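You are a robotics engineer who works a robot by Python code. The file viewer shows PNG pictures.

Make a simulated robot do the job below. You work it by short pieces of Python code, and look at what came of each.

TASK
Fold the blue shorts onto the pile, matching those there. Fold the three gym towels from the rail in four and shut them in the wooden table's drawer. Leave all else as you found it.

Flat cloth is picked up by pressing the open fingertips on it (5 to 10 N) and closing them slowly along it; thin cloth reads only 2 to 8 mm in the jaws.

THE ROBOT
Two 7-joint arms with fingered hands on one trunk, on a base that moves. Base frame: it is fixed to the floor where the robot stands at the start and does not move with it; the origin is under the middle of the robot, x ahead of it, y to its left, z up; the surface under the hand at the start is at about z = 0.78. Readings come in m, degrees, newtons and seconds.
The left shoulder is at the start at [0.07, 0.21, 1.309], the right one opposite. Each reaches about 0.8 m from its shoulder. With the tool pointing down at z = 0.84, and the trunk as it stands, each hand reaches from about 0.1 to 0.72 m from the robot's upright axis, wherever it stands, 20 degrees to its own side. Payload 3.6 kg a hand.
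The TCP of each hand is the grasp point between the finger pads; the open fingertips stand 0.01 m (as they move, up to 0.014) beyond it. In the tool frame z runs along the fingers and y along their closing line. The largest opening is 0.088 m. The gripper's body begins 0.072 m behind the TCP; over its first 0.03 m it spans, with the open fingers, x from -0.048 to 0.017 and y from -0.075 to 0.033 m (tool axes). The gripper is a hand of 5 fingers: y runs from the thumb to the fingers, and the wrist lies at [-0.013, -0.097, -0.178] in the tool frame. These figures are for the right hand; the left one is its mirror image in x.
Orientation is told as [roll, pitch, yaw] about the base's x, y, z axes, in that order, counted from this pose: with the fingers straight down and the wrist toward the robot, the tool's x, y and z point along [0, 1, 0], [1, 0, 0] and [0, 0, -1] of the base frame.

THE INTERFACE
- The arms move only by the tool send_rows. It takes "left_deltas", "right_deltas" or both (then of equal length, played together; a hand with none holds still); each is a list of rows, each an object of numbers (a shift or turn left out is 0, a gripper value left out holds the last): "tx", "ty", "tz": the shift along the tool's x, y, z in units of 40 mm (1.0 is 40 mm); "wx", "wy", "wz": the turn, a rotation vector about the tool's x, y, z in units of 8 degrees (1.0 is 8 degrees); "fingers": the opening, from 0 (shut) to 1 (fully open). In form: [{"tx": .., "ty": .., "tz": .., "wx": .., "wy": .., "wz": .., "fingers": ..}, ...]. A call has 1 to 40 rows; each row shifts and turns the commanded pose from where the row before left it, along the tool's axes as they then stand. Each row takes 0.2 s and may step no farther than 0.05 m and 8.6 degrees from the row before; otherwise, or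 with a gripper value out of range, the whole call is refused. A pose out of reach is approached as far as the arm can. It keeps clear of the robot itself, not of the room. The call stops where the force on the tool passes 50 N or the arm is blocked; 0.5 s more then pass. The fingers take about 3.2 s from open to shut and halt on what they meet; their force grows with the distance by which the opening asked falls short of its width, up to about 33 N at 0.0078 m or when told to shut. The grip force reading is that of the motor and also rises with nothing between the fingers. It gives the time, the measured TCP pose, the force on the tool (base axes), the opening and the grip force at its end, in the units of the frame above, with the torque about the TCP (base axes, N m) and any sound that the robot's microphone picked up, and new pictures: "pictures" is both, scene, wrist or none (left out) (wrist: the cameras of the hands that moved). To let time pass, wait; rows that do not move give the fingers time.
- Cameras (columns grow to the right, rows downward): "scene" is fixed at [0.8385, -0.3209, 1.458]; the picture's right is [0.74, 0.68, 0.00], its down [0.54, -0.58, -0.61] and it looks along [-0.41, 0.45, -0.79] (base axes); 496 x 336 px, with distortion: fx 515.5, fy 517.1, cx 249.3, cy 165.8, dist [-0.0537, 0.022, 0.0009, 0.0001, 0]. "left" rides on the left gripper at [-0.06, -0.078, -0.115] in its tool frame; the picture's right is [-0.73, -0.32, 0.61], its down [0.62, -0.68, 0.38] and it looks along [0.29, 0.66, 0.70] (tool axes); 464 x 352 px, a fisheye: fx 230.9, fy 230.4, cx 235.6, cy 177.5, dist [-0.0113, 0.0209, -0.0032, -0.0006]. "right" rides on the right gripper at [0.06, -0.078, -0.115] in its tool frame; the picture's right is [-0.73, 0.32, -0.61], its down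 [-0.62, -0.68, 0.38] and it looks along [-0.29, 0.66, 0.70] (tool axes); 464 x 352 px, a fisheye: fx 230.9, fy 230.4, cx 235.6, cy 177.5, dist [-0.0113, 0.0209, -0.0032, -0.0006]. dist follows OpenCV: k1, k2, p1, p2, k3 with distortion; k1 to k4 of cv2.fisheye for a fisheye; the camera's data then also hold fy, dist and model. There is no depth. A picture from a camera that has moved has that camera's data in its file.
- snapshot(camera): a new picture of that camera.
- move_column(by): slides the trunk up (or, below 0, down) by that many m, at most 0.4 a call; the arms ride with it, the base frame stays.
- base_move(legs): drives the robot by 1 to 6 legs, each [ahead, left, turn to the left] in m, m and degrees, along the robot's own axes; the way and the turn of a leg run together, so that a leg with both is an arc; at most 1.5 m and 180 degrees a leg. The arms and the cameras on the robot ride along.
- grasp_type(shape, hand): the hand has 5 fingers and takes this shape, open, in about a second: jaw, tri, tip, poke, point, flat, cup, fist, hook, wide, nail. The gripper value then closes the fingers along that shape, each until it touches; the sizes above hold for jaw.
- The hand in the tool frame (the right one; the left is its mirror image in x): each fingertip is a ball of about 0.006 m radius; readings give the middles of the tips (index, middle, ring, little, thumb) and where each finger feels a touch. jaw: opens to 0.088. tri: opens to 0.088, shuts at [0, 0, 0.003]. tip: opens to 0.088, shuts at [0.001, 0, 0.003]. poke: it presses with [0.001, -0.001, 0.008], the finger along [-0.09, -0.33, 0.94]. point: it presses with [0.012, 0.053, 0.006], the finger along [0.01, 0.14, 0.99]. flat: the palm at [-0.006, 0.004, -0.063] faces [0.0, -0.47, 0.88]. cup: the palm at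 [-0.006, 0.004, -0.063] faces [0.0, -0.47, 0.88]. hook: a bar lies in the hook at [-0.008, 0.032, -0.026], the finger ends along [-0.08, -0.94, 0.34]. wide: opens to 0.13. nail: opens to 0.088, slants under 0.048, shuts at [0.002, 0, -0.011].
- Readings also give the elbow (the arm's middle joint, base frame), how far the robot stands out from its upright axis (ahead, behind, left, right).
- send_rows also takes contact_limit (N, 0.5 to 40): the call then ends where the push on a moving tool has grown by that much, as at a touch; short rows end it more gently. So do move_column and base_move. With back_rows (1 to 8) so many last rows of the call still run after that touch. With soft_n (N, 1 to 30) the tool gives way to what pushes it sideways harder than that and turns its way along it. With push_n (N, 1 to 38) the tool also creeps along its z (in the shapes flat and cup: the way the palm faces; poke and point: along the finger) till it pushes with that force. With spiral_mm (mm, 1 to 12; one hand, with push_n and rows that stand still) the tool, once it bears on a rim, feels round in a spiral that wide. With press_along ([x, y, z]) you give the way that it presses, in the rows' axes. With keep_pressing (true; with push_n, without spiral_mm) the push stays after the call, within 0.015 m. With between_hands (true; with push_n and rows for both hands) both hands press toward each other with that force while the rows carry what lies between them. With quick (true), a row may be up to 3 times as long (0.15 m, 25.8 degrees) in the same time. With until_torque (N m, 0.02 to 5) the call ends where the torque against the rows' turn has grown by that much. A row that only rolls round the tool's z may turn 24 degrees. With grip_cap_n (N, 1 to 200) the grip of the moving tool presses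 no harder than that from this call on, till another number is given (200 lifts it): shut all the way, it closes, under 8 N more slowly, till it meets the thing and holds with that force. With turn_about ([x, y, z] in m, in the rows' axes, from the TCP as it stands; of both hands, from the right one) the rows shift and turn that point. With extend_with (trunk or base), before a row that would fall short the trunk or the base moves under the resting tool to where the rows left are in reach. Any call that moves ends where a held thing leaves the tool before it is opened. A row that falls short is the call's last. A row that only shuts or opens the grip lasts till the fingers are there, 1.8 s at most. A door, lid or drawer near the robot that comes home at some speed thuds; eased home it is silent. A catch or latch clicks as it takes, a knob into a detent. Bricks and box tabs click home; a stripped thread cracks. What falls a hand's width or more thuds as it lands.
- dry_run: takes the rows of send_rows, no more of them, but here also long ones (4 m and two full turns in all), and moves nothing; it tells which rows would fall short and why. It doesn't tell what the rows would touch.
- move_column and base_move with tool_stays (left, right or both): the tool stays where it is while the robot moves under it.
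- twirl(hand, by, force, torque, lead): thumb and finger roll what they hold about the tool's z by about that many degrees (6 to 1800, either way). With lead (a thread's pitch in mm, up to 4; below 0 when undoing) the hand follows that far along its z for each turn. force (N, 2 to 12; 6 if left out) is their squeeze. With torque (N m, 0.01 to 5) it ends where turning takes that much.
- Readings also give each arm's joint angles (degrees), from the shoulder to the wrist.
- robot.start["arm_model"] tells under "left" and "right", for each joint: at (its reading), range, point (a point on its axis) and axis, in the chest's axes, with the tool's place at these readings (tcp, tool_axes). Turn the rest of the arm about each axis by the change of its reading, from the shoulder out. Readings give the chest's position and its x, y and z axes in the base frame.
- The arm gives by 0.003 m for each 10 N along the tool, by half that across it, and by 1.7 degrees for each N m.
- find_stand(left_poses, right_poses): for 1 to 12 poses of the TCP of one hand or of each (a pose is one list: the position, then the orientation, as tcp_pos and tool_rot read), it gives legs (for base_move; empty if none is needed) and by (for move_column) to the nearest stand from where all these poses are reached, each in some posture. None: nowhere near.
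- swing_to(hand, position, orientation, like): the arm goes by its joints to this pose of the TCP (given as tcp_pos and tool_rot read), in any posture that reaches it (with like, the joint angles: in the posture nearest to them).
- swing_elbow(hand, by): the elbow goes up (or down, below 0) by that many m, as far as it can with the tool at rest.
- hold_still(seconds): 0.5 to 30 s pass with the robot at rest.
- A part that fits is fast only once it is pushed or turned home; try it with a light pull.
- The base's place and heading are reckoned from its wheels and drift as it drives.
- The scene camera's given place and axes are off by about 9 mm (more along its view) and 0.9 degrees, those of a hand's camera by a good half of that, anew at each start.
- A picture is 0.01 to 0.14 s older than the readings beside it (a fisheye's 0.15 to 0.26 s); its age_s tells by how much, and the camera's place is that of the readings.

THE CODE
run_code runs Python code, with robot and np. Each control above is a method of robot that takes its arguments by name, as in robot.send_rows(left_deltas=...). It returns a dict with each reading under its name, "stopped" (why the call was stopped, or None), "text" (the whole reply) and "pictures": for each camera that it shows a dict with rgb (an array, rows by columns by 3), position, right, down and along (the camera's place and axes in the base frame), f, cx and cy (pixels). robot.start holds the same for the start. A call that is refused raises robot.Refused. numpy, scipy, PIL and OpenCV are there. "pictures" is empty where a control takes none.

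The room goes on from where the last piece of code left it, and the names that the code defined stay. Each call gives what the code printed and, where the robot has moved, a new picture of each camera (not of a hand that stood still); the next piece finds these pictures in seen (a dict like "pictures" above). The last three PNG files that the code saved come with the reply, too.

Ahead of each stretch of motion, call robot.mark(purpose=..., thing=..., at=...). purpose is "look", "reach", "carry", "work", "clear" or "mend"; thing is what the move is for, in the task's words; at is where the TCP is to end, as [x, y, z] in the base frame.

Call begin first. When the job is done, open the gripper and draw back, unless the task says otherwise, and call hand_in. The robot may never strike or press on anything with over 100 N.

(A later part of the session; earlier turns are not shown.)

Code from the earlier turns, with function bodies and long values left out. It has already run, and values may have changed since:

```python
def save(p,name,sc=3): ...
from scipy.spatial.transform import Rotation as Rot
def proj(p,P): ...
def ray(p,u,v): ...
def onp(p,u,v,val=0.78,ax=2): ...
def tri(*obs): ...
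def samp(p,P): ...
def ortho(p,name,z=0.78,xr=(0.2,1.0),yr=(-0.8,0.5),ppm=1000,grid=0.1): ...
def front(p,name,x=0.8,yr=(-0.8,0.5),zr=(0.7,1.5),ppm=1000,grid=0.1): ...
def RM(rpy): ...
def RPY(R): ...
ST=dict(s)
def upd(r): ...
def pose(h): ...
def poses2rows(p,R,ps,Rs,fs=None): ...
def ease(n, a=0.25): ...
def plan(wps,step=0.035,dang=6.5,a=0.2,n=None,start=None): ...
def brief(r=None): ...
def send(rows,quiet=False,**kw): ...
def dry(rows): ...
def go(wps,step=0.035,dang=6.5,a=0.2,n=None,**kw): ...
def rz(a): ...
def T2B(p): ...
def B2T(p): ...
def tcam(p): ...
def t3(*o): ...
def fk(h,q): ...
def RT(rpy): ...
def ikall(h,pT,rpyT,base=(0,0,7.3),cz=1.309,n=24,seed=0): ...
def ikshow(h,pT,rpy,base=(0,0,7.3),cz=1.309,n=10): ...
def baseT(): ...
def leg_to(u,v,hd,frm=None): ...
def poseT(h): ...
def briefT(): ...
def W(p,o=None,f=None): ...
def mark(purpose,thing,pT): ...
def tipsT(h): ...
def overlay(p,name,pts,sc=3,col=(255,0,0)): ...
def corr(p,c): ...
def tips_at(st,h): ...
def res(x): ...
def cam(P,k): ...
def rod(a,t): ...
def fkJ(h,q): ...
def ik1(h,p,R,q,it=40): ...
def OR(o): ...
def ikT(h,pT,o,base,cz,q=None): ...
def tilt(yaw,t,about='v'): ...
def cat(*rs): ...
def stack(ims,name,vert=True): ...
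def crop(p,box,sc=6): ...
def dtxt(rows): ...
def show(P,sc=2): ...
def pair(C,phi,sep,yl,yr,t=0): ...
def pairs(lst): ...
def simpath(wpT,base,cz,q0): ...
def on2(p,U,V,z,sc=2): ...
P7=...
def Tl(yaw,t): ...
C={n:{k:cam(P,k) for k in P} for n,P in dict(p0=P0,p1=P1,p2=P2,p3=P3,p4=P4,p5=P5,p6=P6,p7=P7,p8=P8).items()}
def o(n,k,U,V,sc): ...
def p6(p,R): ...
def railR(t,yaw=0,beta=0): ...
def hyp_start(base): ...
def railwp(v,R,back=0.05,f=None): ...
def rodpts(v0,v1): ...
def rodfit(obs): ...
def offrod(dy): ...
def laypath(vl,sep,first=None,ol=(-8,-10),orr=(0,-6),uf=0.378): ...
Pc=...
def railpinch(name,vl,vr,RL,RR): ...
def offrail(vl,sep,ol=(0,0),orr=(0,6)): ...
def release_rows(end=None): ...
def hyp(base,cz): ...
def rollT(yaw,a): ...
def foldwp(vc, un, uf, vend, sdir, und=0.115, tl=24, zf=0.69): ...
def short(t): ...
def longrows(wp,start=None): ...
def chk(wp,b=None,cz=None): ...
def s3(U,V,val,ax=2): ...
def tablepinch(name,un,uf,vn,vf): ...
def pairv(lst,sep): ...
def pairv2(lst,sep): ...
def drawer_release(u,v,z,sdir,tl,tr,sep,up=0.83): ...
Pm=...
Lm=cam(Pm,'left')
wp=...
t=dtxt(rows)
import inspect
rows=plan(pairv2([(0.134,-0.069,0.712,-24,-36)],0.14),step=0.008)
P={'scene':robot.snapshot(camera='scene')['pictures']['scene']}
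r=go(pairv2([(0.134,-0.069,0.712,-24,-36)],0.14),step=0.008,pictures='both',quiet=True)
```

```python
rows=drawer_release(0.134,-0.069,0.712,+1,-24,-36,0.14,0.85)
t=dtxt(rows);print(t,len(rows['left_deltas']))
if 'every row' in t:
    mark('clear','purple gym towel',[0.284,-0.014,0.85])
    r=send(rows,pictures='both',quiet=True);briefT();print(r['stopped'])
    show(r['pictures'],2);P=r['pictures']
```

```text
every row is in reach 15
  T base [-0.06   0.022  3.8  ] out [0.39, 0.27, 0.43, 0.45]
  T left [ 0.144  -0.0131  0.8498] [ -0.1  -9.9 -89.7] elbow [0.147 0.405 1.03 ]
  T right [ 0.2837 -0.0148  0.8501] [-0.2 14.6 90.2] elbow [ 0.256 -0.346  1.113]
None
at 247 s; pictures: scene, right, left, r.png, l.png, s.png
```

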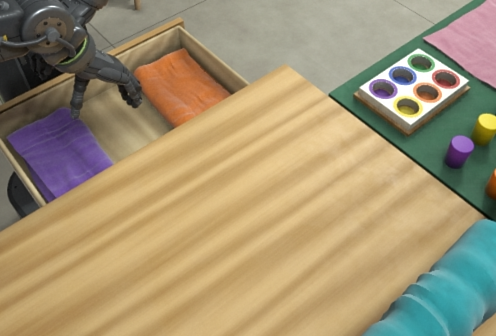

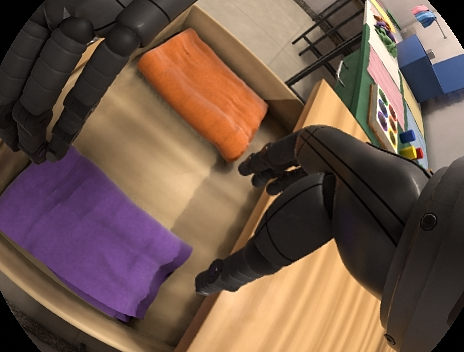

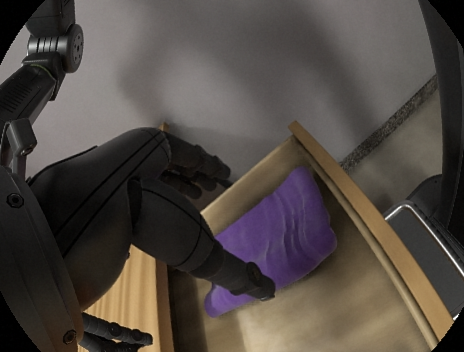

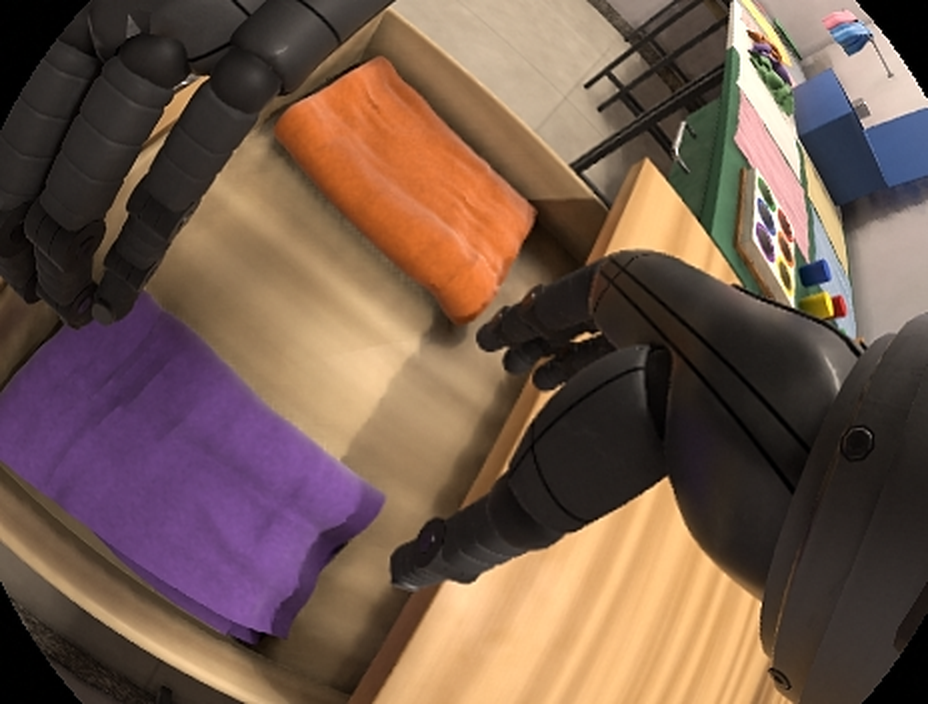

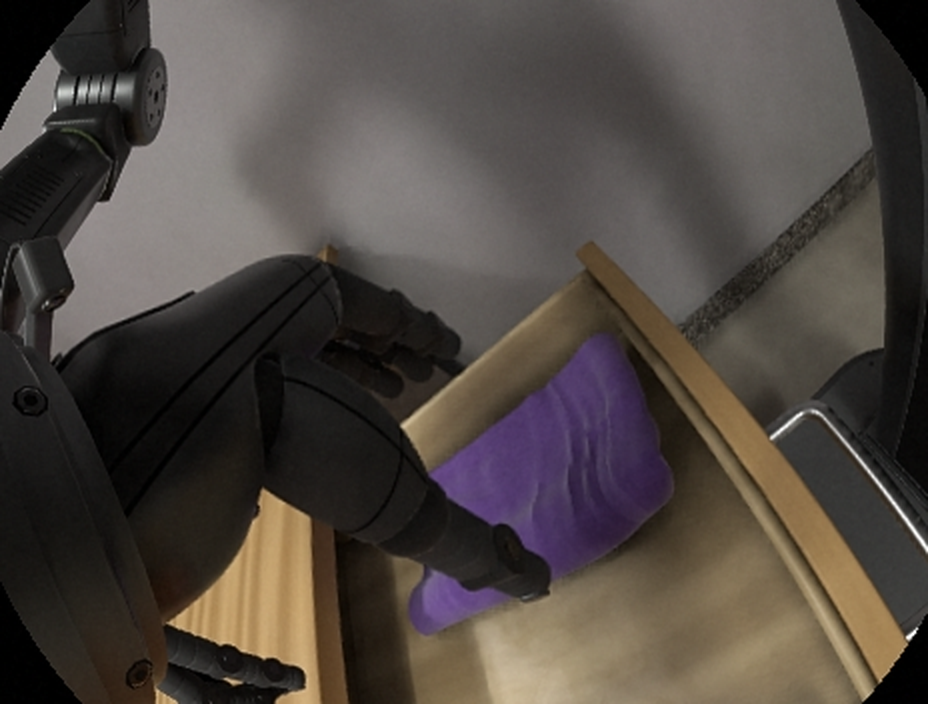

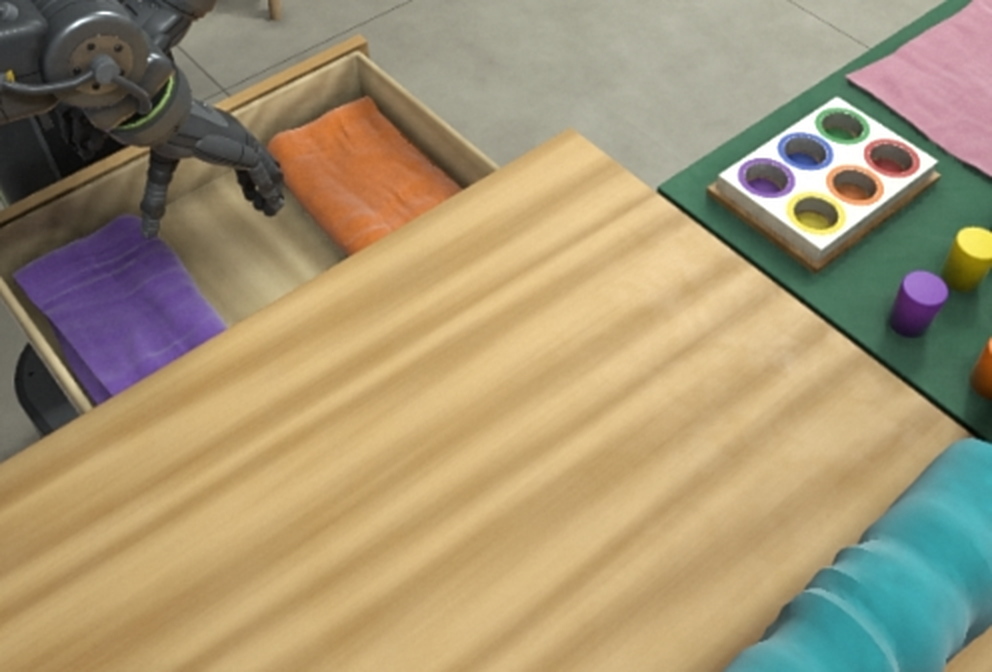

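```python
ims=[ortho(cam(P,k),None,z=0.703,xr=(0.04,0.40),yr=(-0.2,0.3),ppm=1500,grid=0.05) for k in ('right','scene','left')]
ims[0].save('o1.png');ims[1].save('o2.png');ims[2].save('o3.png')
print(ST['chest position'])
```

```text
[-0.0536, 0.0267, 1.238]
at 247 s; pictures: o1.png, o2.png, o3.png
```

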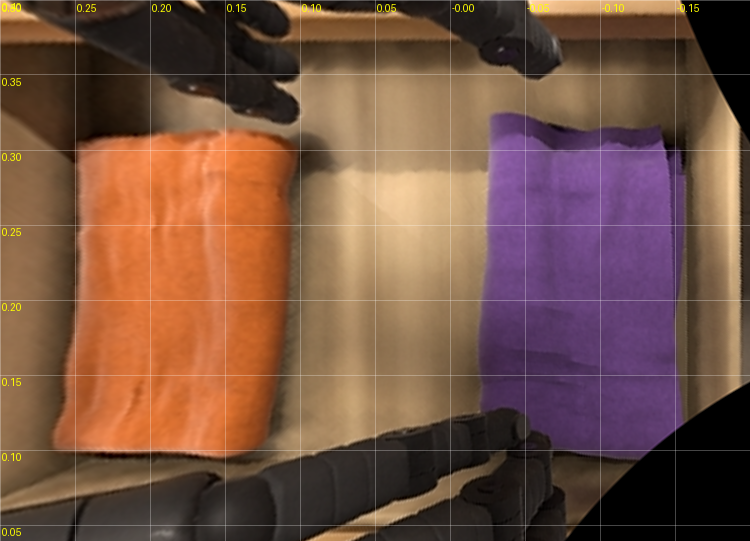

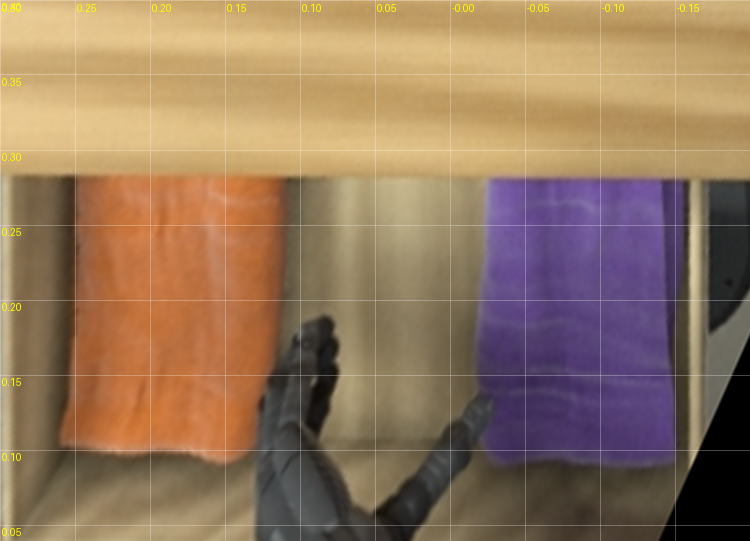

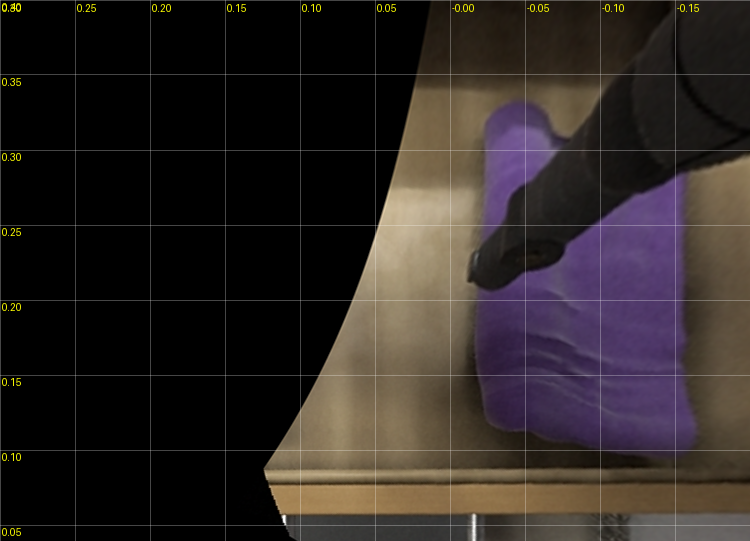

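```python
vl,vr=-0.050,-0.232
for b in [(0.08,-0.07,0),(0.08,-0.09,0),(0.08,-0.05,-4),(0.075,-0.08,0)]:
  for (bl,br,yl,yr_) in [(0,0,0,0),(-6,6,0,0),(-6,-6,0,0),(-12,0,0,0),(0,6,0,0)]:
    RL=railR(32,yl,bl);RR=railR(32,yr_,br)
    wp={'left':[W([0.50,0.0,1.05],railR(25,-30,0)),W([0.68,vl,1.17],RL),railwp(vl,RL,0.055),railwp(vl,RL,-0.01)],
        'right':[W([0.55,-0.18,1.05],railR(25,30,0)),W([0.68,vr,1.17],RR),railwp(vr,RR,0.055),railwp(vr,RR,-0.01)]}
    print(b,(bl,br),chk(wp,b,1.307))
```

```text
(0.08, -0.07, 0) (0, 0) ok
(0.08, -0.07, 0) (-6, 6) ok
(0.08, -0.07, 0) (-6, -6) ok
(0.08, -0.07, 0) (-12, 0) ok
(0.08, -0.07, 0) (0, 6) ok
(0.08, -0.09, 0) (0, 0) ok
(0.08, -0.09, 0) (-6, 6) ok
(0.08, -0.09, 0) (-6, -6) ok
(0.08, -0.09, 0) (-12, 0) ok
(0.08, -0.09, 0) (0, 6) ok
(0.08, -0.05, -4) (0, 0) ok
(0.08, -0.05, -4) (-6, 6) ok
(0.08, -0.05, -4) (-6, -6) ok
(0.08, -0.05, -4) (-12, 0) ok
(0.08, -0.05, -4) (0, 6) ok
(0.075, -0.08, 0) (0, 0) ok
(0.075, -0.08, 0) (-6, 6) ok
(0.075, -0.08, 0) (-6, -6) ok
(0.075, -0.08, 0) (-12, 0) ok
(0.075, -0.08, 0) (0, 6) ok
at 247 s; pictures: scene
```

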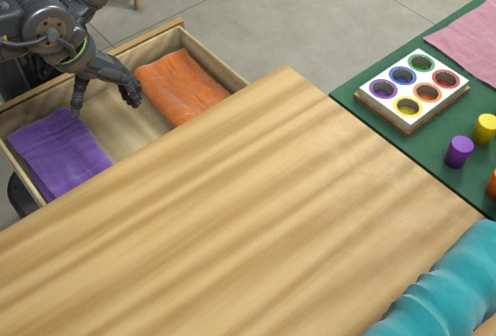

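```python
def chain(RL,RR,vlay,ol=(-8,-10),orr=(0,-6),oo=((0,0),(0,6))):
    sep=vl-vr+0.004
    wp={'left':[W([0.50,0.0,1.05],railR(25,-30,0)),W([0.68,vl,1.17],RL),railwp(vl,RL,0.055),railwp(vl,RL,-0.005)],
        'right':[W([0.55,-0.18,1.05],railR(25,30,0)),W([0.68,vr,1.17],RR),railwp(vr,RR,0.055),railwp(vr,RR,-0.005)]}
    o1=offrail(vl+0.002,sep,*oo);o2=laypath(vlay,sep,None,ol,orr,0.38)
    return {h:wp[h]+o1[h]+o2[h] for h in wp}
for b in [(0.08,-0.07,0),(0.08,-0.05,0),(0.08,-0.03,0),(0.08,-0.03,-4),(0.08,-0.05,-4)]:
  for vlay in (0.03,0.06,0.09):
    for ol,orr in [((0,0),(0,0)),((-8,-10),(0,-6)),((0,-6),(0,6))]:
        print(b,vlay,ol,orr,chk(chain(railR(32,0,0),railR(32,0,0),vlay,ol,orr,((0,0),(0,0))),b,1.307)[:150])
```

```text
(0.08, -0.07, 0) 0.03 (0, 0) (0, 0) ok
(0.08, -0.07, 0) 0.03 (-8, -10) (0, -6) right: row 8, 9, 10 (row 8: joint 3, 6 at its end (1 is at the shoulder); short by 0.012 m and 1.0 degrees
(0.08, -0.07, 0) 0.03 (0, -6) (0, 6) ok
(0.08, -0.07, 0) 0.06 (0, 0) (0, 0) ok
(0.08, -0.07, 0) 0.06 (-8, -10) (0, -6) right: row 8, 9, 10 (row 8: joint 3, 6 at its end (1 is at the shoulder); short by 0.01 m and 0.0 degrees
(0.08, -0.07, 0) 0.06 (0, -6) (0, 6) ok
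(0.08, -0.07, 0) 0.09 (0, 0) (0, 0) right: row 9, 10 (row 9: joint 3, 6 at its end (1 is at the shoulder); short by 0.157 m and 5.0 degrees
(0.08, -0.07, 0) 0.09 (-8, -10) (0, -6) right: row 9, 10 (row 9: joint 3, 6 at its end (1 is at the shoulder); short by 0.168 m and 6.0 degrees
(0.08, -0.07, 0) 0.09 (0, -6) (0, 6) ok
(0.08, -0.05, 0) 0.03 (0, 0) (0, 0) ok
(0.08, -0.05, 0) 0.03 (-8, -10) (0, -6) ok
(0.08, -0.05, 0) 0.03 (0, -6) (0, 6) ok
(0.08, -0.05, 0) 0.06 (0, 0) (0, 0) ok
(0.08, -0.05, 0) 0.06 (-8, -10) (0, -6) ok
(0.08, -0.05, 0) 0.06 (0, -6) (0, 6) ok
(0.08, -0.05, 0) 0.09 (0, 0) (0, 0) ok
(0.08, -0.05, 0) 0.09 (-8, -10) (0, -6) ok
(0.08, -0.05, 0) 0.09 (0, -6) (0, 6) ok
(0.08, -0.03, 0) 0.03 (0, 0) (0, 0) ok
(0.08, -0.03, 0) 0.03 (-8, -10) (0, -6) ok
(0.08, -0.03, 0) 0.03 (0, -6) (0, 6) ok
(0.08, -0.03, 0) 0.06 (0, 0) (0, 0) ok
(0.08, -0.03, 0) 0.06 (-8, -10) (0, -6) ok
(0.08, -0.03, 0) 0.06 (0, -6) (0, 6) ok
(0.08, -0.03, 0) 0.09 (0, 0) (0, 0) ok
(0.08, -0.03, 0) 0.09 (-8, -10) (0, -6) ok
(0.08, -0.03, 0) 0.09 (0, -6) (0, 6) ok
(0.08, -0.03, -4) 0.03 (0, 0) (0, 0) left: row 9, 10 (row 9: joint 3, 6 at its end (1 is at the shoulder); short by 0.166 m and 7.0 degrees
(0.08, -0.03, -4) 0.03 (-8, -10) (0, -6) ok
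(0.08, -0.03, -4) 0.03 (0, -6) (0, 6) ok
(0.08, -0.03, -4) 0.06 (0, 0) (0, 0) ok
(0.08, -0.03, -4) 0.06 (-8, -10) (0, -6) ok
(0.08, -0.03, -4) 0.06 (0, -6) (0, 6) ok
(0.08, -0.03, -4) 0.09 (0, 0) (0, 0) ok
(0.08, -0.03, -4) 0.09 (-8, -10) (0, -6) ok
(0.08, -0.03, -4) 0.09 (0, -6) (0, 6) ok
(0.08, -0.05, -4) 0.03 (0, 0) (0, 0) ok
(0.08, -0.05, -4) 0.03 (-8, -10) (0, -6) ok
(0.08, -0.05, -4) 0.03 (0, -6) (0, 6) ok
(0.08, -0.05, -4) 0.06 (0, 0) (0, 0) ok
(0.08, -0.05, -4) 0.06 (-8, -10) (0, -6) ok
(0.08, -0.05, -4) 0.06 (0, -6) (0, 6) ok
(0.08, -0.05, -4) 0.09 (0, 0) (0, 0) ok
(0.08, -0.05, -4) 0.09 (-8, -10) (0, -6) ok
(0.08, -0.05, -4) 0.09 (0, -6) (0, 6) ok
at 247 s; pictures: scene
```

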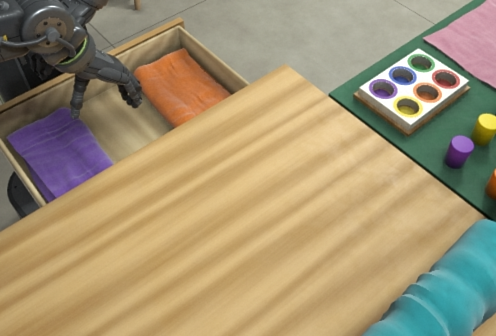

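```python
mark('reach','teal gym towel',[0.83,vr,1.245])
r=upd(robot.move_column(by=0.069));print(r['stopped'])
r=upd(robot.base_move(legs=[leg_to(0.078,-0.04,0)]));print(r['stopped']);briefT();print(ST['chest position'])
RL=railR(32,0,0);RR=railR(32,0,0)
wp={'left':[W([0.47,-0.01,1.04],railR(20,-40,0),0.62),W([0.68,vl,1.19],RL,0.62),railwp(vl,RL,0.06,0.62)],
    'right':[W([0.55,-0.21,1.04],railR(20,40,0),0.42),W([0.68,vr,1.19],RR,0.42),railwp(vr,RR,0.06,0.42)]}
rows=plan(wp);print(len(rows['left_deltas']),dtxt(rows))
print(B2T(wp['left'][-1][0]))
```

```text
None
None
  T base [ 0.075 -0.041  0.   ] out [0.39, 0.27, 0.43, 0.45]
  T left [ 0.2772 -0.0889  0.9189] [ -0.1  -9.9 -93.6] elbow [0.308 0.328 1.098]
  T right [ 0.4166 -0.099   0.9192] [-0.2 14.7 86.4] elbow [ 0.367 -0.428  1.182]
[0.0733, -0.0518, 1.3069]
25 every row is in reach
[ 0.82820484 -0.05        1.25138289]
at 250 s; pictures: scene, right, left
```

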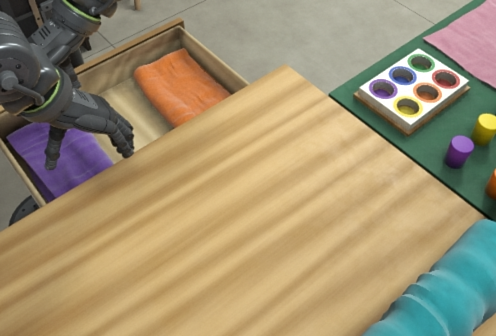

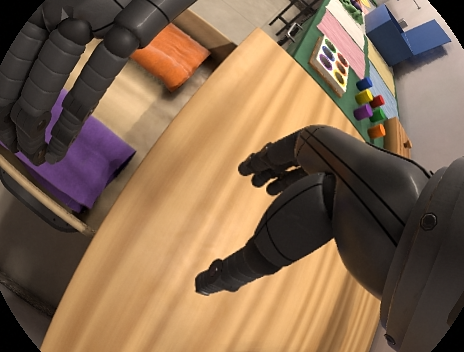

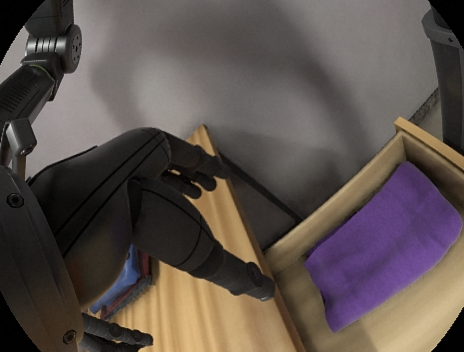

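```python
r=send(rows,pictures='both',quiet=True);print(r['stopped']);briefT();P=r['pictures']
ims=[front(cam(P,k),None,x=0.848,yr=(-0.32,0.04),zr=(1.1,1.26),ppm=2400,grid=0.02) for k in ('left','right')]
stack(ims,'f.png',True)
save(P['left'],'l.png',2);save(P['right'],'r.png',2)
```

```text
None
  T base [ 0.075 -0.041  0.   ] out [0.79, 0.27, 0.29, 0.44]
  T left [ 0.8285 -0.05    1.2513] [ -0.1 -32.1  -0. ] elbow [0.452 0.182 1.355]
  T right [ 0.8287 -0.232   1.2499] [  0.  -32.1  -0. ] elbow [ 0.415 -0.398  1.261]
at 256 s; pictures: scene, right, left, f.png, l.png, r.png
```

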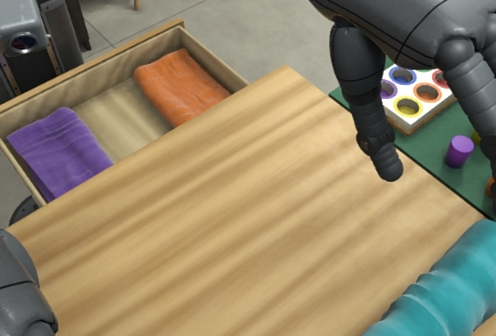

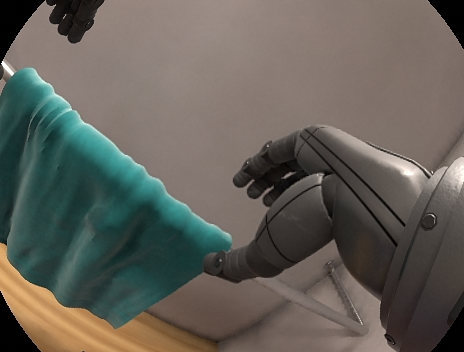

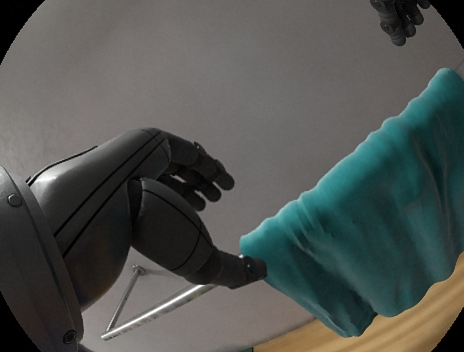

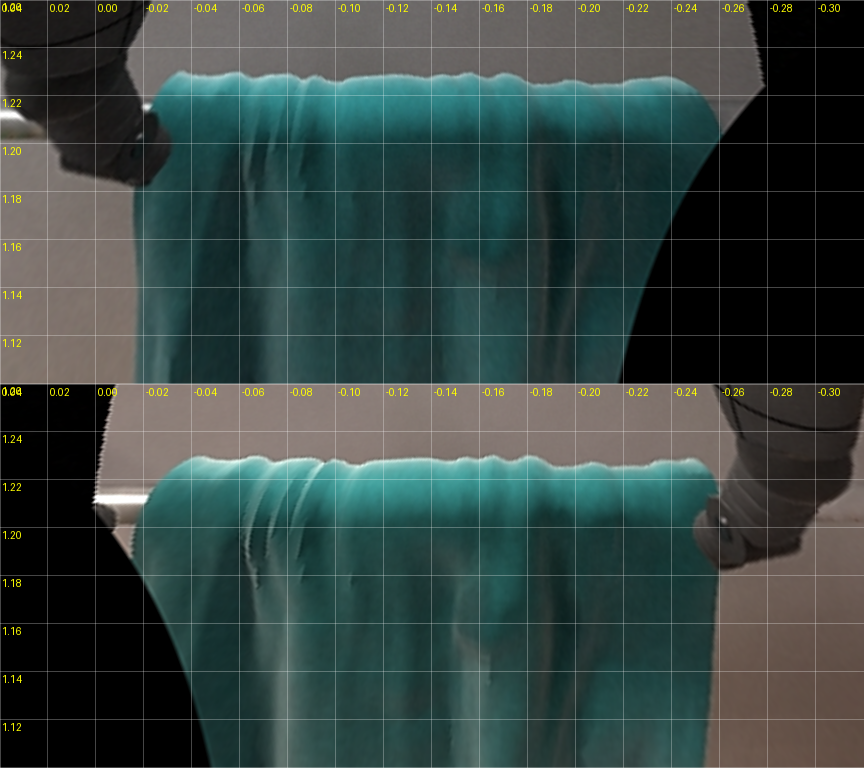

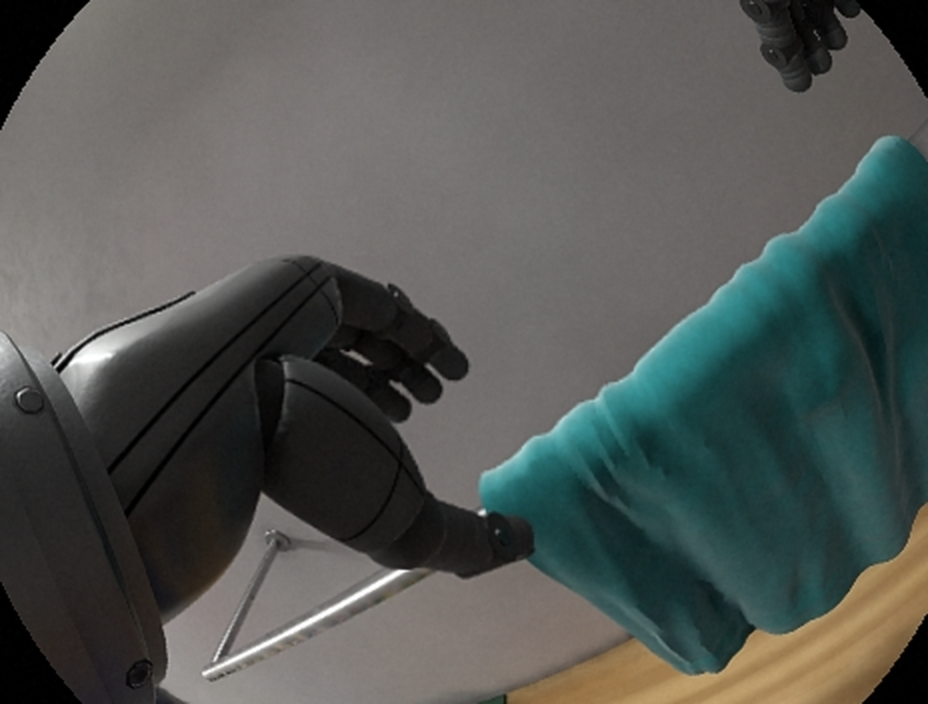

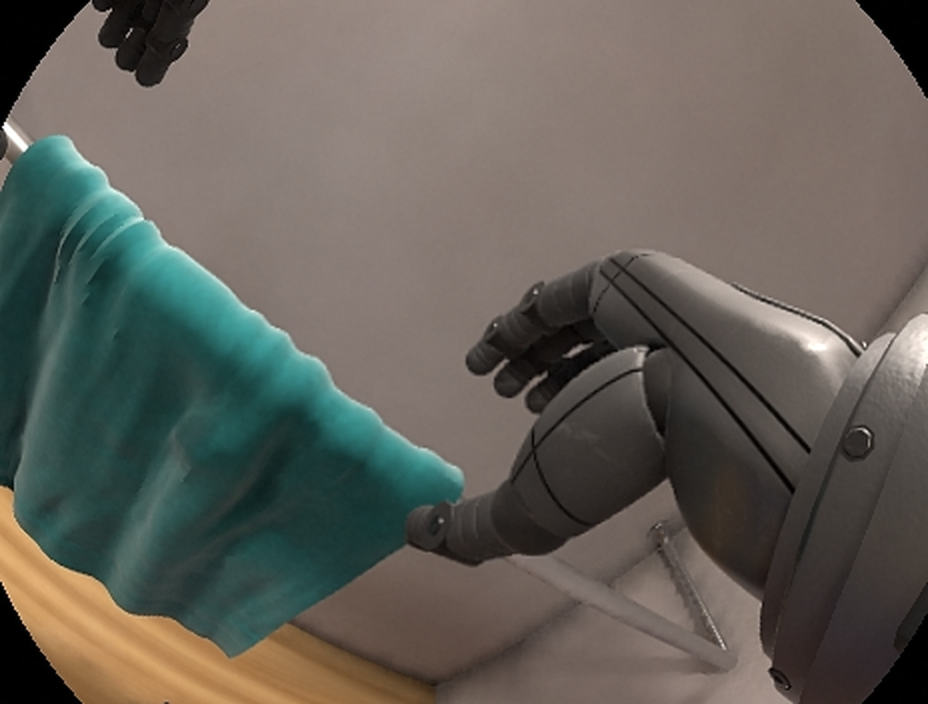

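```python
ims=[front(cam(P,k),None,x=0.845,yr=(-0.32,0.04),zr=(0.94,1.26),ppm=1600,grid=0.02) for k in ('left','right')]
stack(ims,'f.png',False)
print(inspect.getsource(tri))
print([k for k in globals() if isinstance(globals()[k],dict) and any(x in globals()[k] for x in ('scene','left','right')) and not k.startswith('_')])
print(list(C.keys()) if isinstance(C,dict) else C)
```

```text
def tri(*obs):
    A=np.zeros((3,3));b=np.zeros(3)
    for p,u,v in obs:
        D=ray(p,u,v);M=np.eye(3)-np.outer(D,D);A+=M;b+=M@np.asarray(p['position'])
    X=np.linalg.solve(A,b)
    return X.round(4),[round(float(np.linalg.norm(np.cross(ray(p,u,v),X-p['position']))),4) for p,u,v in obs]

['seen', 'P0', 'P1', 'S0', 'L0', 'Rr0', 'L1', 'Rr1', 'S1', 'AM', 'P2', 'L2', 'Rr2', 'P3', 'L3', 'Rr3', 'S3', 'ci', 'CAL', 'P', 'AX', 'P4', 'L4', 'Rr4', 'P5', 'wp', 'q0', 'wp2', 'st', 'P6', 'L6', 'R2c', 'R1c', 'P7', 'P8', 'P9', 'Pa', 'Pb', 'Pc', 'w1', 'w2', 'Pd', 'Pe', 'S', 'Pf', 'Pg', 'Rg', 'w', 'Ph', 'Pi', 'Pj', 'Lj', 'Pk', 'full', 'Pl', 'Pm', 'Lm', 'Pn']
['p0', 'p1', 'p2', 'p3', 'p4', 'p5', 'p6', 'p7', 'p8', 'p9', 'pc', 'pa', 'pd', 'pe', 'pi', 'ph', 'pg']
at 256 s; pictures: f.png
```

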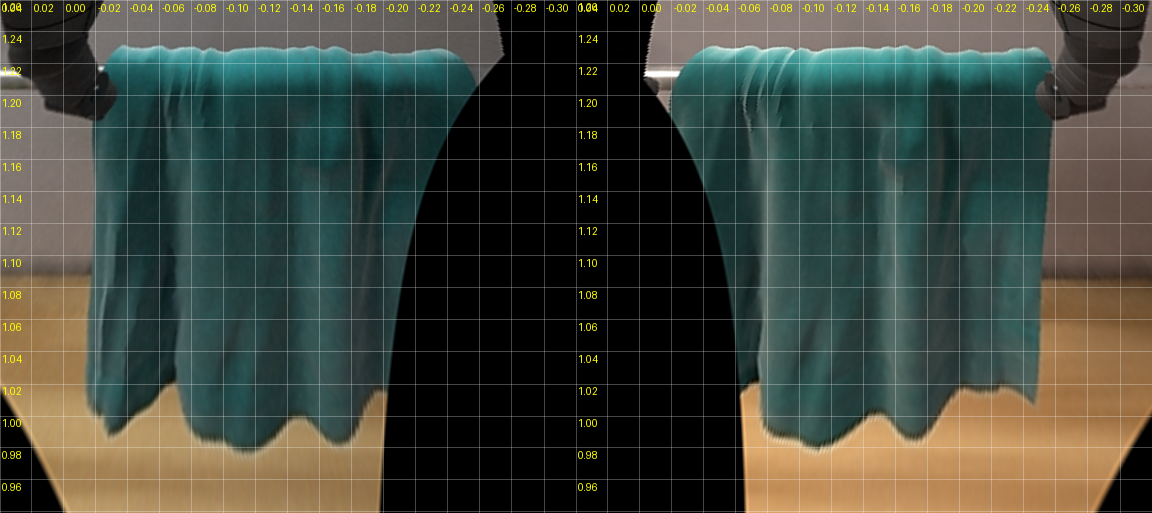

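```python
for n in ['P0','P1','P2','P3','P4','P5','P6','P7','P8','P9','Pa','Pb','Pc','Pd','Pe','Pf','Pg','Ph','Pi','Pj','Pk','Pl','Pm','Pn']:
    Q=globals()[n]
    for k in ('left','right'):
        if k in Q and isinstance(Q[k],dict) and 'position' in Q[k]:
            try:
                c=cam(Q,k);print(n,k,np.round(c['position'],2),np.round(c['along'],2))
            except Exception as e: print(n,k,e)
```

```text
P0 left [0.35 0.17 1.04] [ 0.61  0.37 -0.7 ]
P0 right [ 0.36 -0.11  1.02] [ 0.69 -0.21 -0.69]
P1 left [0.28 0.16 1.11] [ 0.96  0.28 -0.08]
P1 right [ 0.37 -0.35  1.14] [ 0.81 -0.31 -0.5 ]
P2 left [0.42 0.13 1.11] [ 0.98  0.16 -0.08]
P2 right [ 0.44 -0.38  1.14] [ 0.76 -0.41 -0.5 ]
P3 left [0.61 0.19 0.95] [ 0.66  0.29 -0.7 ]
P3 right [ 0.61 -0.11  0.95] [ 0.66 -0.3  -0.69]
P4 left [0.29 0.16 0.97] [ 0.81  0.41 -0.43]
P4 right [ 0.25 -0.12  0.97] [ 0.9  -0.11 -0.42]
P5 left [0.39 0.08 0.95] [ 0.29 -0.65 -0.7 ]
P5 right [ 0.58 -0.08  0.95] [ 0.29  0.66 -0.69]
P6 left [ 0.76 -0.2   1.18] [ 0.07 -0.47 -0.88]
P6 right [ 0.67 -0.42  1.09] [ 0.96 -0.26 -0.09]
P7 left [ 0.58 -0.19  0.96] [ 0.03 -0.48 -0.88]
P7 right [ 0.48 -0.41  0.88] [ 0.95 -0.27 -0.14]
P8 left [ 0.48 -0.15  1.09] [ 0.77 -0.51 -0.39]
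P8 right [ 0.5  -0.38  1.12] [ 0.87 -0.3  -0.39]
P9 left [ 0.67 -0.36  1.24] [0.99 0.05 0.12]
P9 right [ 0.68 -0.44  1.23] [ 0.91 -0.39  0.17]
Pa left [ 0.24 -0.01  0.84] [ 0.98  0.07 -0.17]
Pa right [ 0.25 -0.09  0.84] [ 0.92 -0.37 -0.12]
Pb left [ 0.3  -0.01  0.99] [ 0.98  0.07 -0.17]
Pb right [ 0.31 -0.09  0.98] [ 0.92 -0.37 -0.12]
Pc left [0.71 0.19 1.3 ] [ 0.93  0.29 -0.24]
Pc right [0.7  0.11 1.31] [ 0.94 -0.23 -0.26]
Pd left [0.25 0.23 0.84] [ 0.94  0.29 -0.15]
Pd right [0.24 0.15 0.85] [ 0.97 -0.16 -0.17]
Pe left [0.23 0.23 0.91] [ 0.94  0.29 -0.15]
Pe right [0.22 0.15 0.92] [ 0.97 -0.16 -0.17]
Pf right [0.15 0.1  0.78] [ 0.95 -0.29 -0.07]
Pg right [-0.09  0.1   0.78] [ 0.87 -0.3  -0.39]
Ph left [0.34 0.28 0.95] [ 0.29 -0.65 -0.7 ]
Ph right [0.48 0.11 0.96] [ 0.29  0.68 -0.67]
Pi left [0.08 0.23 0.97] [ 0.29 -0.27 -0.92]
Pi right [0.22 0.09 0.91] [ 0.3   0.89 -0.34]
Pj left [0.07 0.12 0.85] [ 0.29 -0.12 -0.95]
Pj right [0.21 0.   0.78] [ 0.3   0.91 -0.28]
Pk left [0.08 0.15 0.98] [ 0.29 -0.46 -0.84]
Pk right [0.23 0.   0.95] [ 0.29  0.79 -0.54]
Pl left [ 0.33 -0.    0.95] [ 0.29 -0.65 -0.7 ]
Pl right [ 0.47 -0.15  0.95] [ 0.3   0.66 -0.69]
Pm left [0.08 0.01 0.91] [ 0.29 -0.88 -0.38]
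Pm right [ 0.22 -0.11  0.98] [ 0.3   0.18 -0.94]
Pn left [0.07 0.09 0.78] [ 0.3  -0.88 -0.36]
Pn right [ 0.22 -0.02  0.85] [ 0.3   0.12 -0.95]
at 256 s; pictures: none, as the robot has not moved
```

```python
ims=[front(cam(globals()[n],k),None,x=0.855,yr=(-0.32,0.36),zr=(0.94,1.26),ppm=1500,grid=0.05) for n,k in (('P7','right'),('P4','right'),('Pa','left'))]
stack(ims,'f.png',True)
save(P7['right'],'a.png',2);save(Pc['right'],'b.png',2)
```

```text
at 256 s; pictures: f.png, a.png, b.png
```

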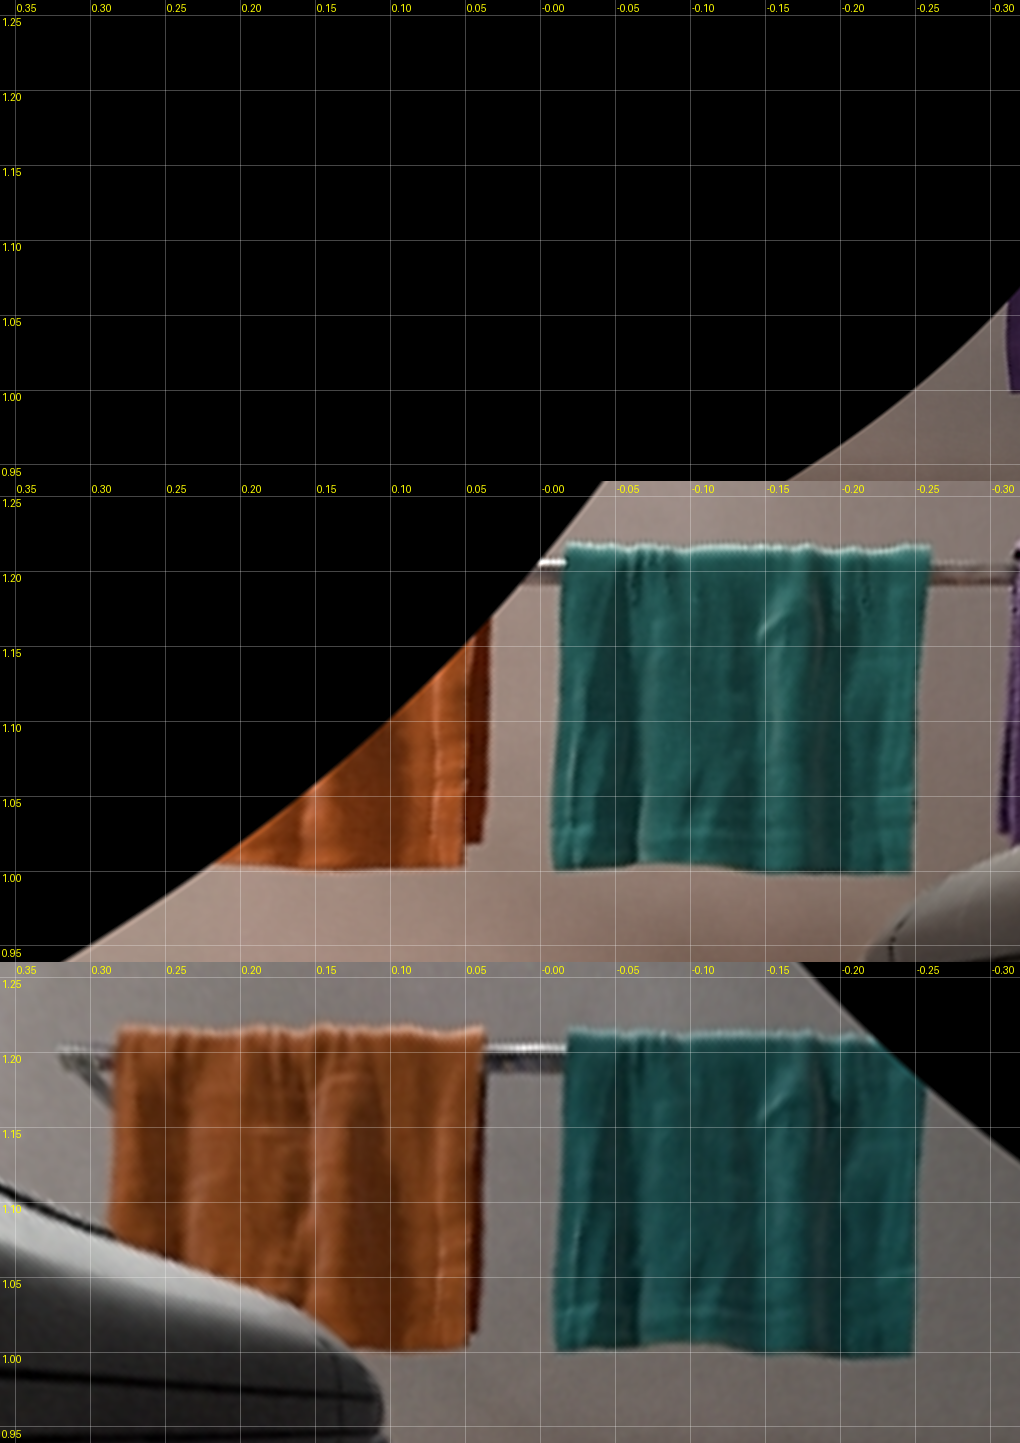

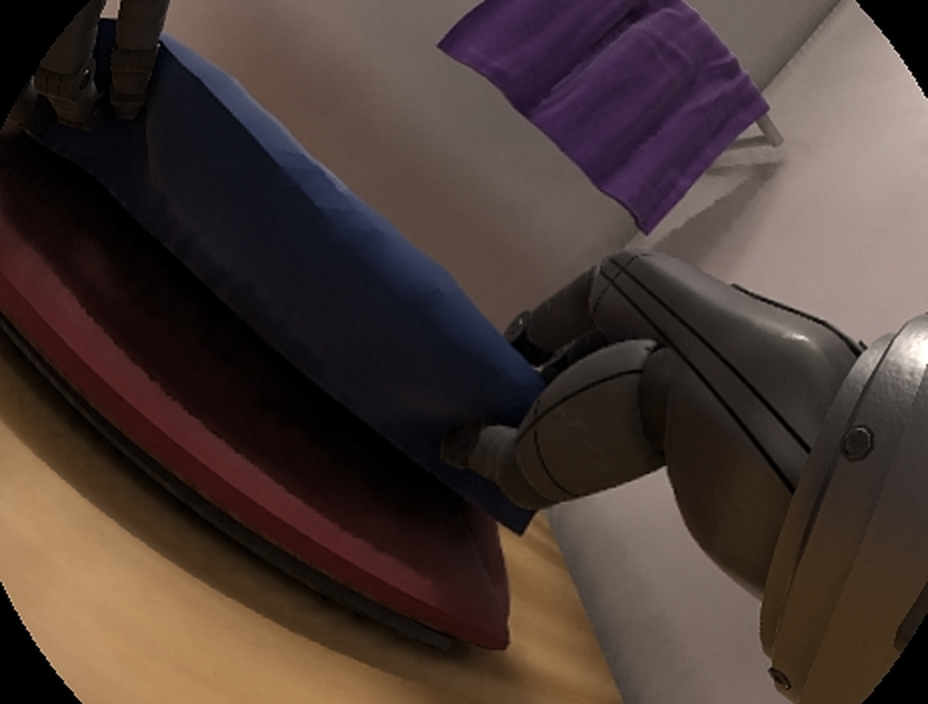

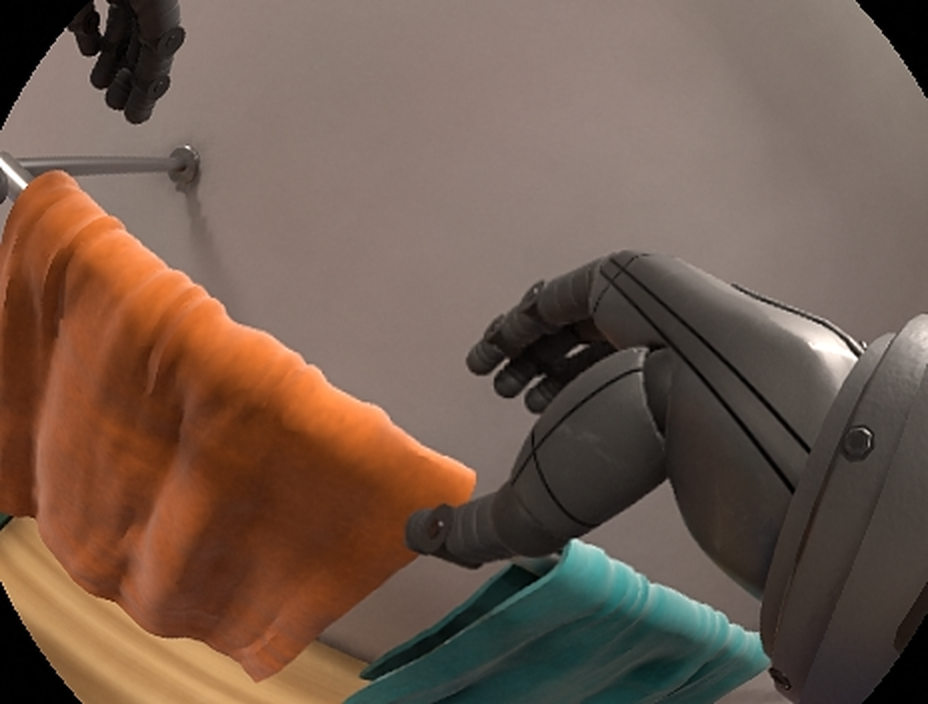

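```python
vl,vr=-0.050,-0.229
r=railpinch('teal gym towel',vl,vr,RL,RR)
```

```text
None
left gap 0.03005 centre 2.5000000000000716e-05 [3.3, 1.3, 4.0] 0.0092
right gap 0.031 centre 0.0013999999999999993 [4.7, -0.1, 4.4] 0.0139
t 265.8 stopped: None base [0.0693, -0.0502, -7.3] chest z 1.3084
  left [0.831, -0.1573, 1.2264] [-0.1, -32.1, -7.3] F [-0.1, 1.8, 0.5] w 0.0079 gf 6.3 J [96.7, 5.3, -99.2, 56.3, 34.3, -51.7, 77.4] el [0.471, 0.109, 1.34]
  right [0.8087, -0.3347, 1.2275] [0.0, -32.1, -7.3] F [0.2, 1.4, 0.2] w 0.0112 gf 5.6 J [76.1, 30.6, -61.1, 72.9, 26.2, -51.7, 46.7] el [0.367, -0.437, 1.256]
  | left joints allow a turn about the tool's z of: [30.0, -40.0]
  | right joints allow a turn about the tool's z of: [50.0, -70.0]
  T base [ 0.075 -0.041  0.   ] out [0.8, 0.27, 0.28, 0.42]
  T left [ 0.8443 -0.0504  1.2264] [ -0.1 -32.1  -0. ] elbow [0.453 0.168 1.34 ]
  T right [ 0.8447 -0.2292  1.2275] [  0.  -32.1  -0. ] elbow [ 0.42  -0.387  1.256]
0.0079 0.0112
at 266 s; pictures: scene, right, left, c.png
```

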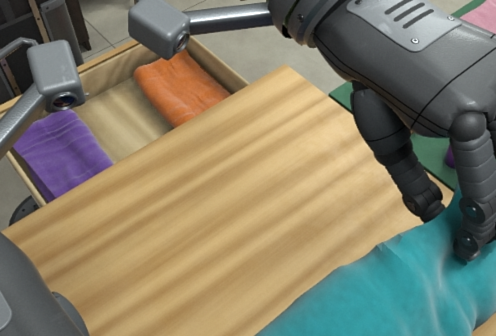

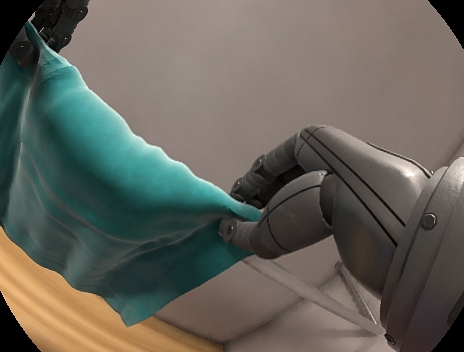

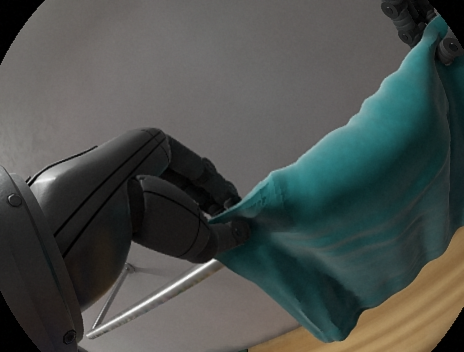

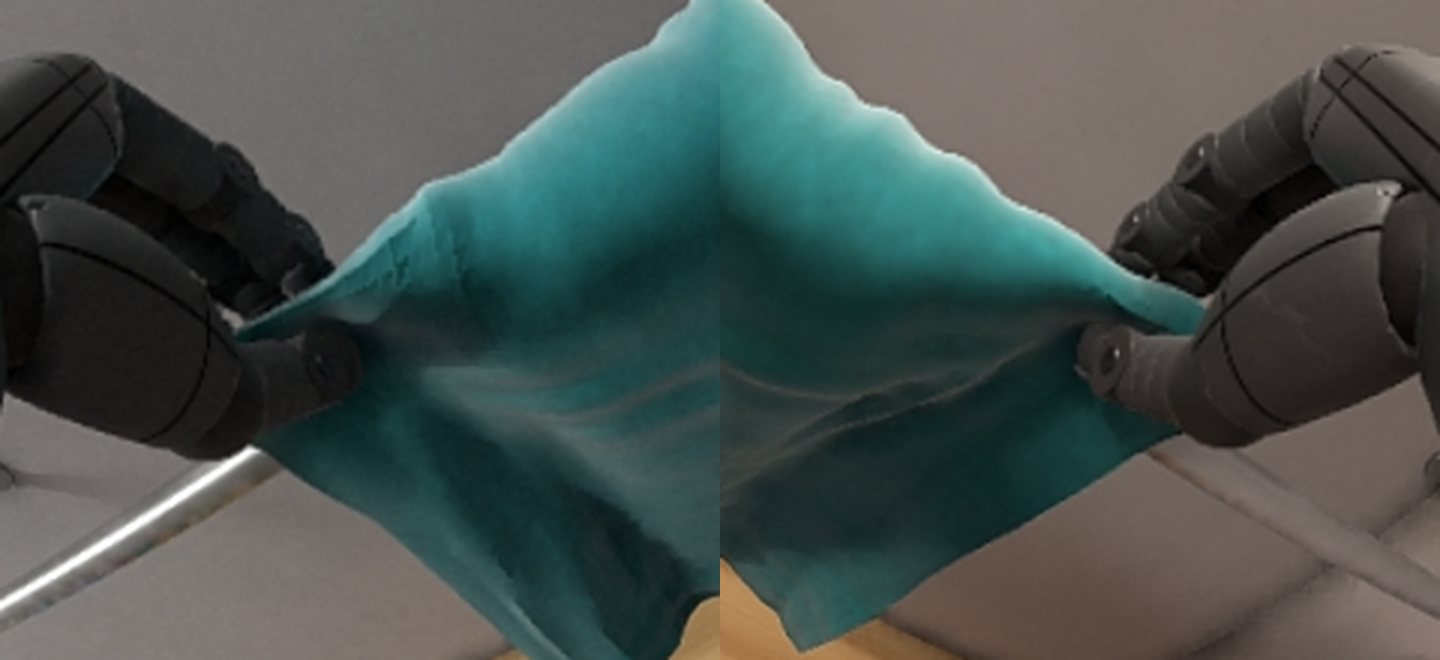

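```python
sep=vl-vr+0.004
o1=offrail(vl+0.002,sep,(0,0),(0,0))
first=(W([0.62,0.02,1.15],railR(34,0,-3)),W([0.62,0.02-sep,1.15],railR(34,0,3)))
o2=laypath(0.055,sep,None,(0,-6),(0,6),0.38)
wp={h:o1[h]+o2[h] for h in o1}
rows=plan(wp,step=0.025);print(len(rows['left_deltas']))
print(chk(wp))
r40={k:v[:40] for k,v in rows.items()};print(dtxt(r40))
# print path
def path(rows,h):
    p,R=pose(h);out=[]
    for r_ in rows[h+'_deltas']:
        p=p+R@np.array([r_.get('tx',0),r_.get('ty',0),r_.get('tz',0)])*0.04
        R=R@Rot.from_rotvec(np.radians(8*np.array([r_.get('wx',0),r_.get('wy',0),r_.get('wz',0)]))).as_matrix()
        out.append(B2T(p))
    return np.array(out)
print(path(rows,'left').round(3))
```

```text
38
ok
every row is in reach
[[ 0.841 -0.05   1.231]
 [ 0.834 -0.05   1.239]
 [ 0.826 -0.049  1.249]
 [ 0.814 -0.049  1.26 ]
 [ 0.799 -0.048  1.268]
 [ 0.78  -0.048  1.27 ]
 [ 0.751 -0.049  1.27 ]
 [ 0.72  -0.05   1.269]
 [ 0.691 -0.051  1.268]
 [ 0.671 -0.05   1.266]
 [ 0.664 -0.046  1.264]
 [ 0.66  -0.039  1.256]
 [ 0.657 -0.03   1.241]
 [ 0.654 -0.018  1.221]
 [ 0.652 -0.006  1.197]
 [ 0.649  0.007  1.17 ]
 [ 0.647  0.02   1.142]
 [ 0.645  0.032  1.113]
 [ 0.642  0.042  1.084]
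 [ 0.639  0.05   1.057]
 [ 0.636  0.055  1.033]
 [ 0.628  0.056  1.012]
 [ 0.613  0.055  0.991]
 [ 0.597  0.055  0.971]
 [ 0.581  0.055  0.953]
 [ 0.563  0.055  0.936]
 [ 0.545  0.055  0.92 ]
 [ 0.525  0.055  0.904]
 [ 0.506  0.055  0.889]
 [ 0.486  0.055  0.874]
 [ 0.467  0.055  0.859]
 [ 0.447  0.055  0.844]
 [ 0.429  0.055  0.832]
 [ 0.414  0.055  0.821]
 [ 0.402  0.055  0.813]
 [ 0.392  0.055  0.806]
 [ 0.385  0.055  0.802]
 [ 0.38   0.055  0.799]]
at 267 s; pictures: scene
```

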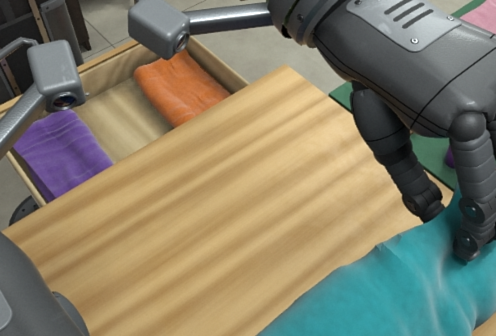

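```python
wpA={h:o1[h]+o2[h][:1] for h in o1}
mark('carry','teal gym towel',[0.38,0.055-sep,0.799])
r=go(wpA,step=0.025,grip_cap_n=25,pictures='both',quiet=True);print(r['stopped']);briefT();P=r['pictures'];print(ST['left_width'],ST['right_width'])
show(P,2)
```

```text
None
  T base [ 0.075 -0.041  0.   ] out [0.59, 0.27, 0.44, 0.45]
  T left [0.6344 0.0555 1.032 ] [ -5.6 -27.8  -0.3] elbow [0.412 0.326 1.304]
  T right [ 0.634  -0.1277  1.0313] [  6.2 -27.6   0.1] elbow [ 0.339 -0.424  1.136]
0.0 0.005
at 273 s; pictures: scene, right, left, r.png, l.png, s.png
```

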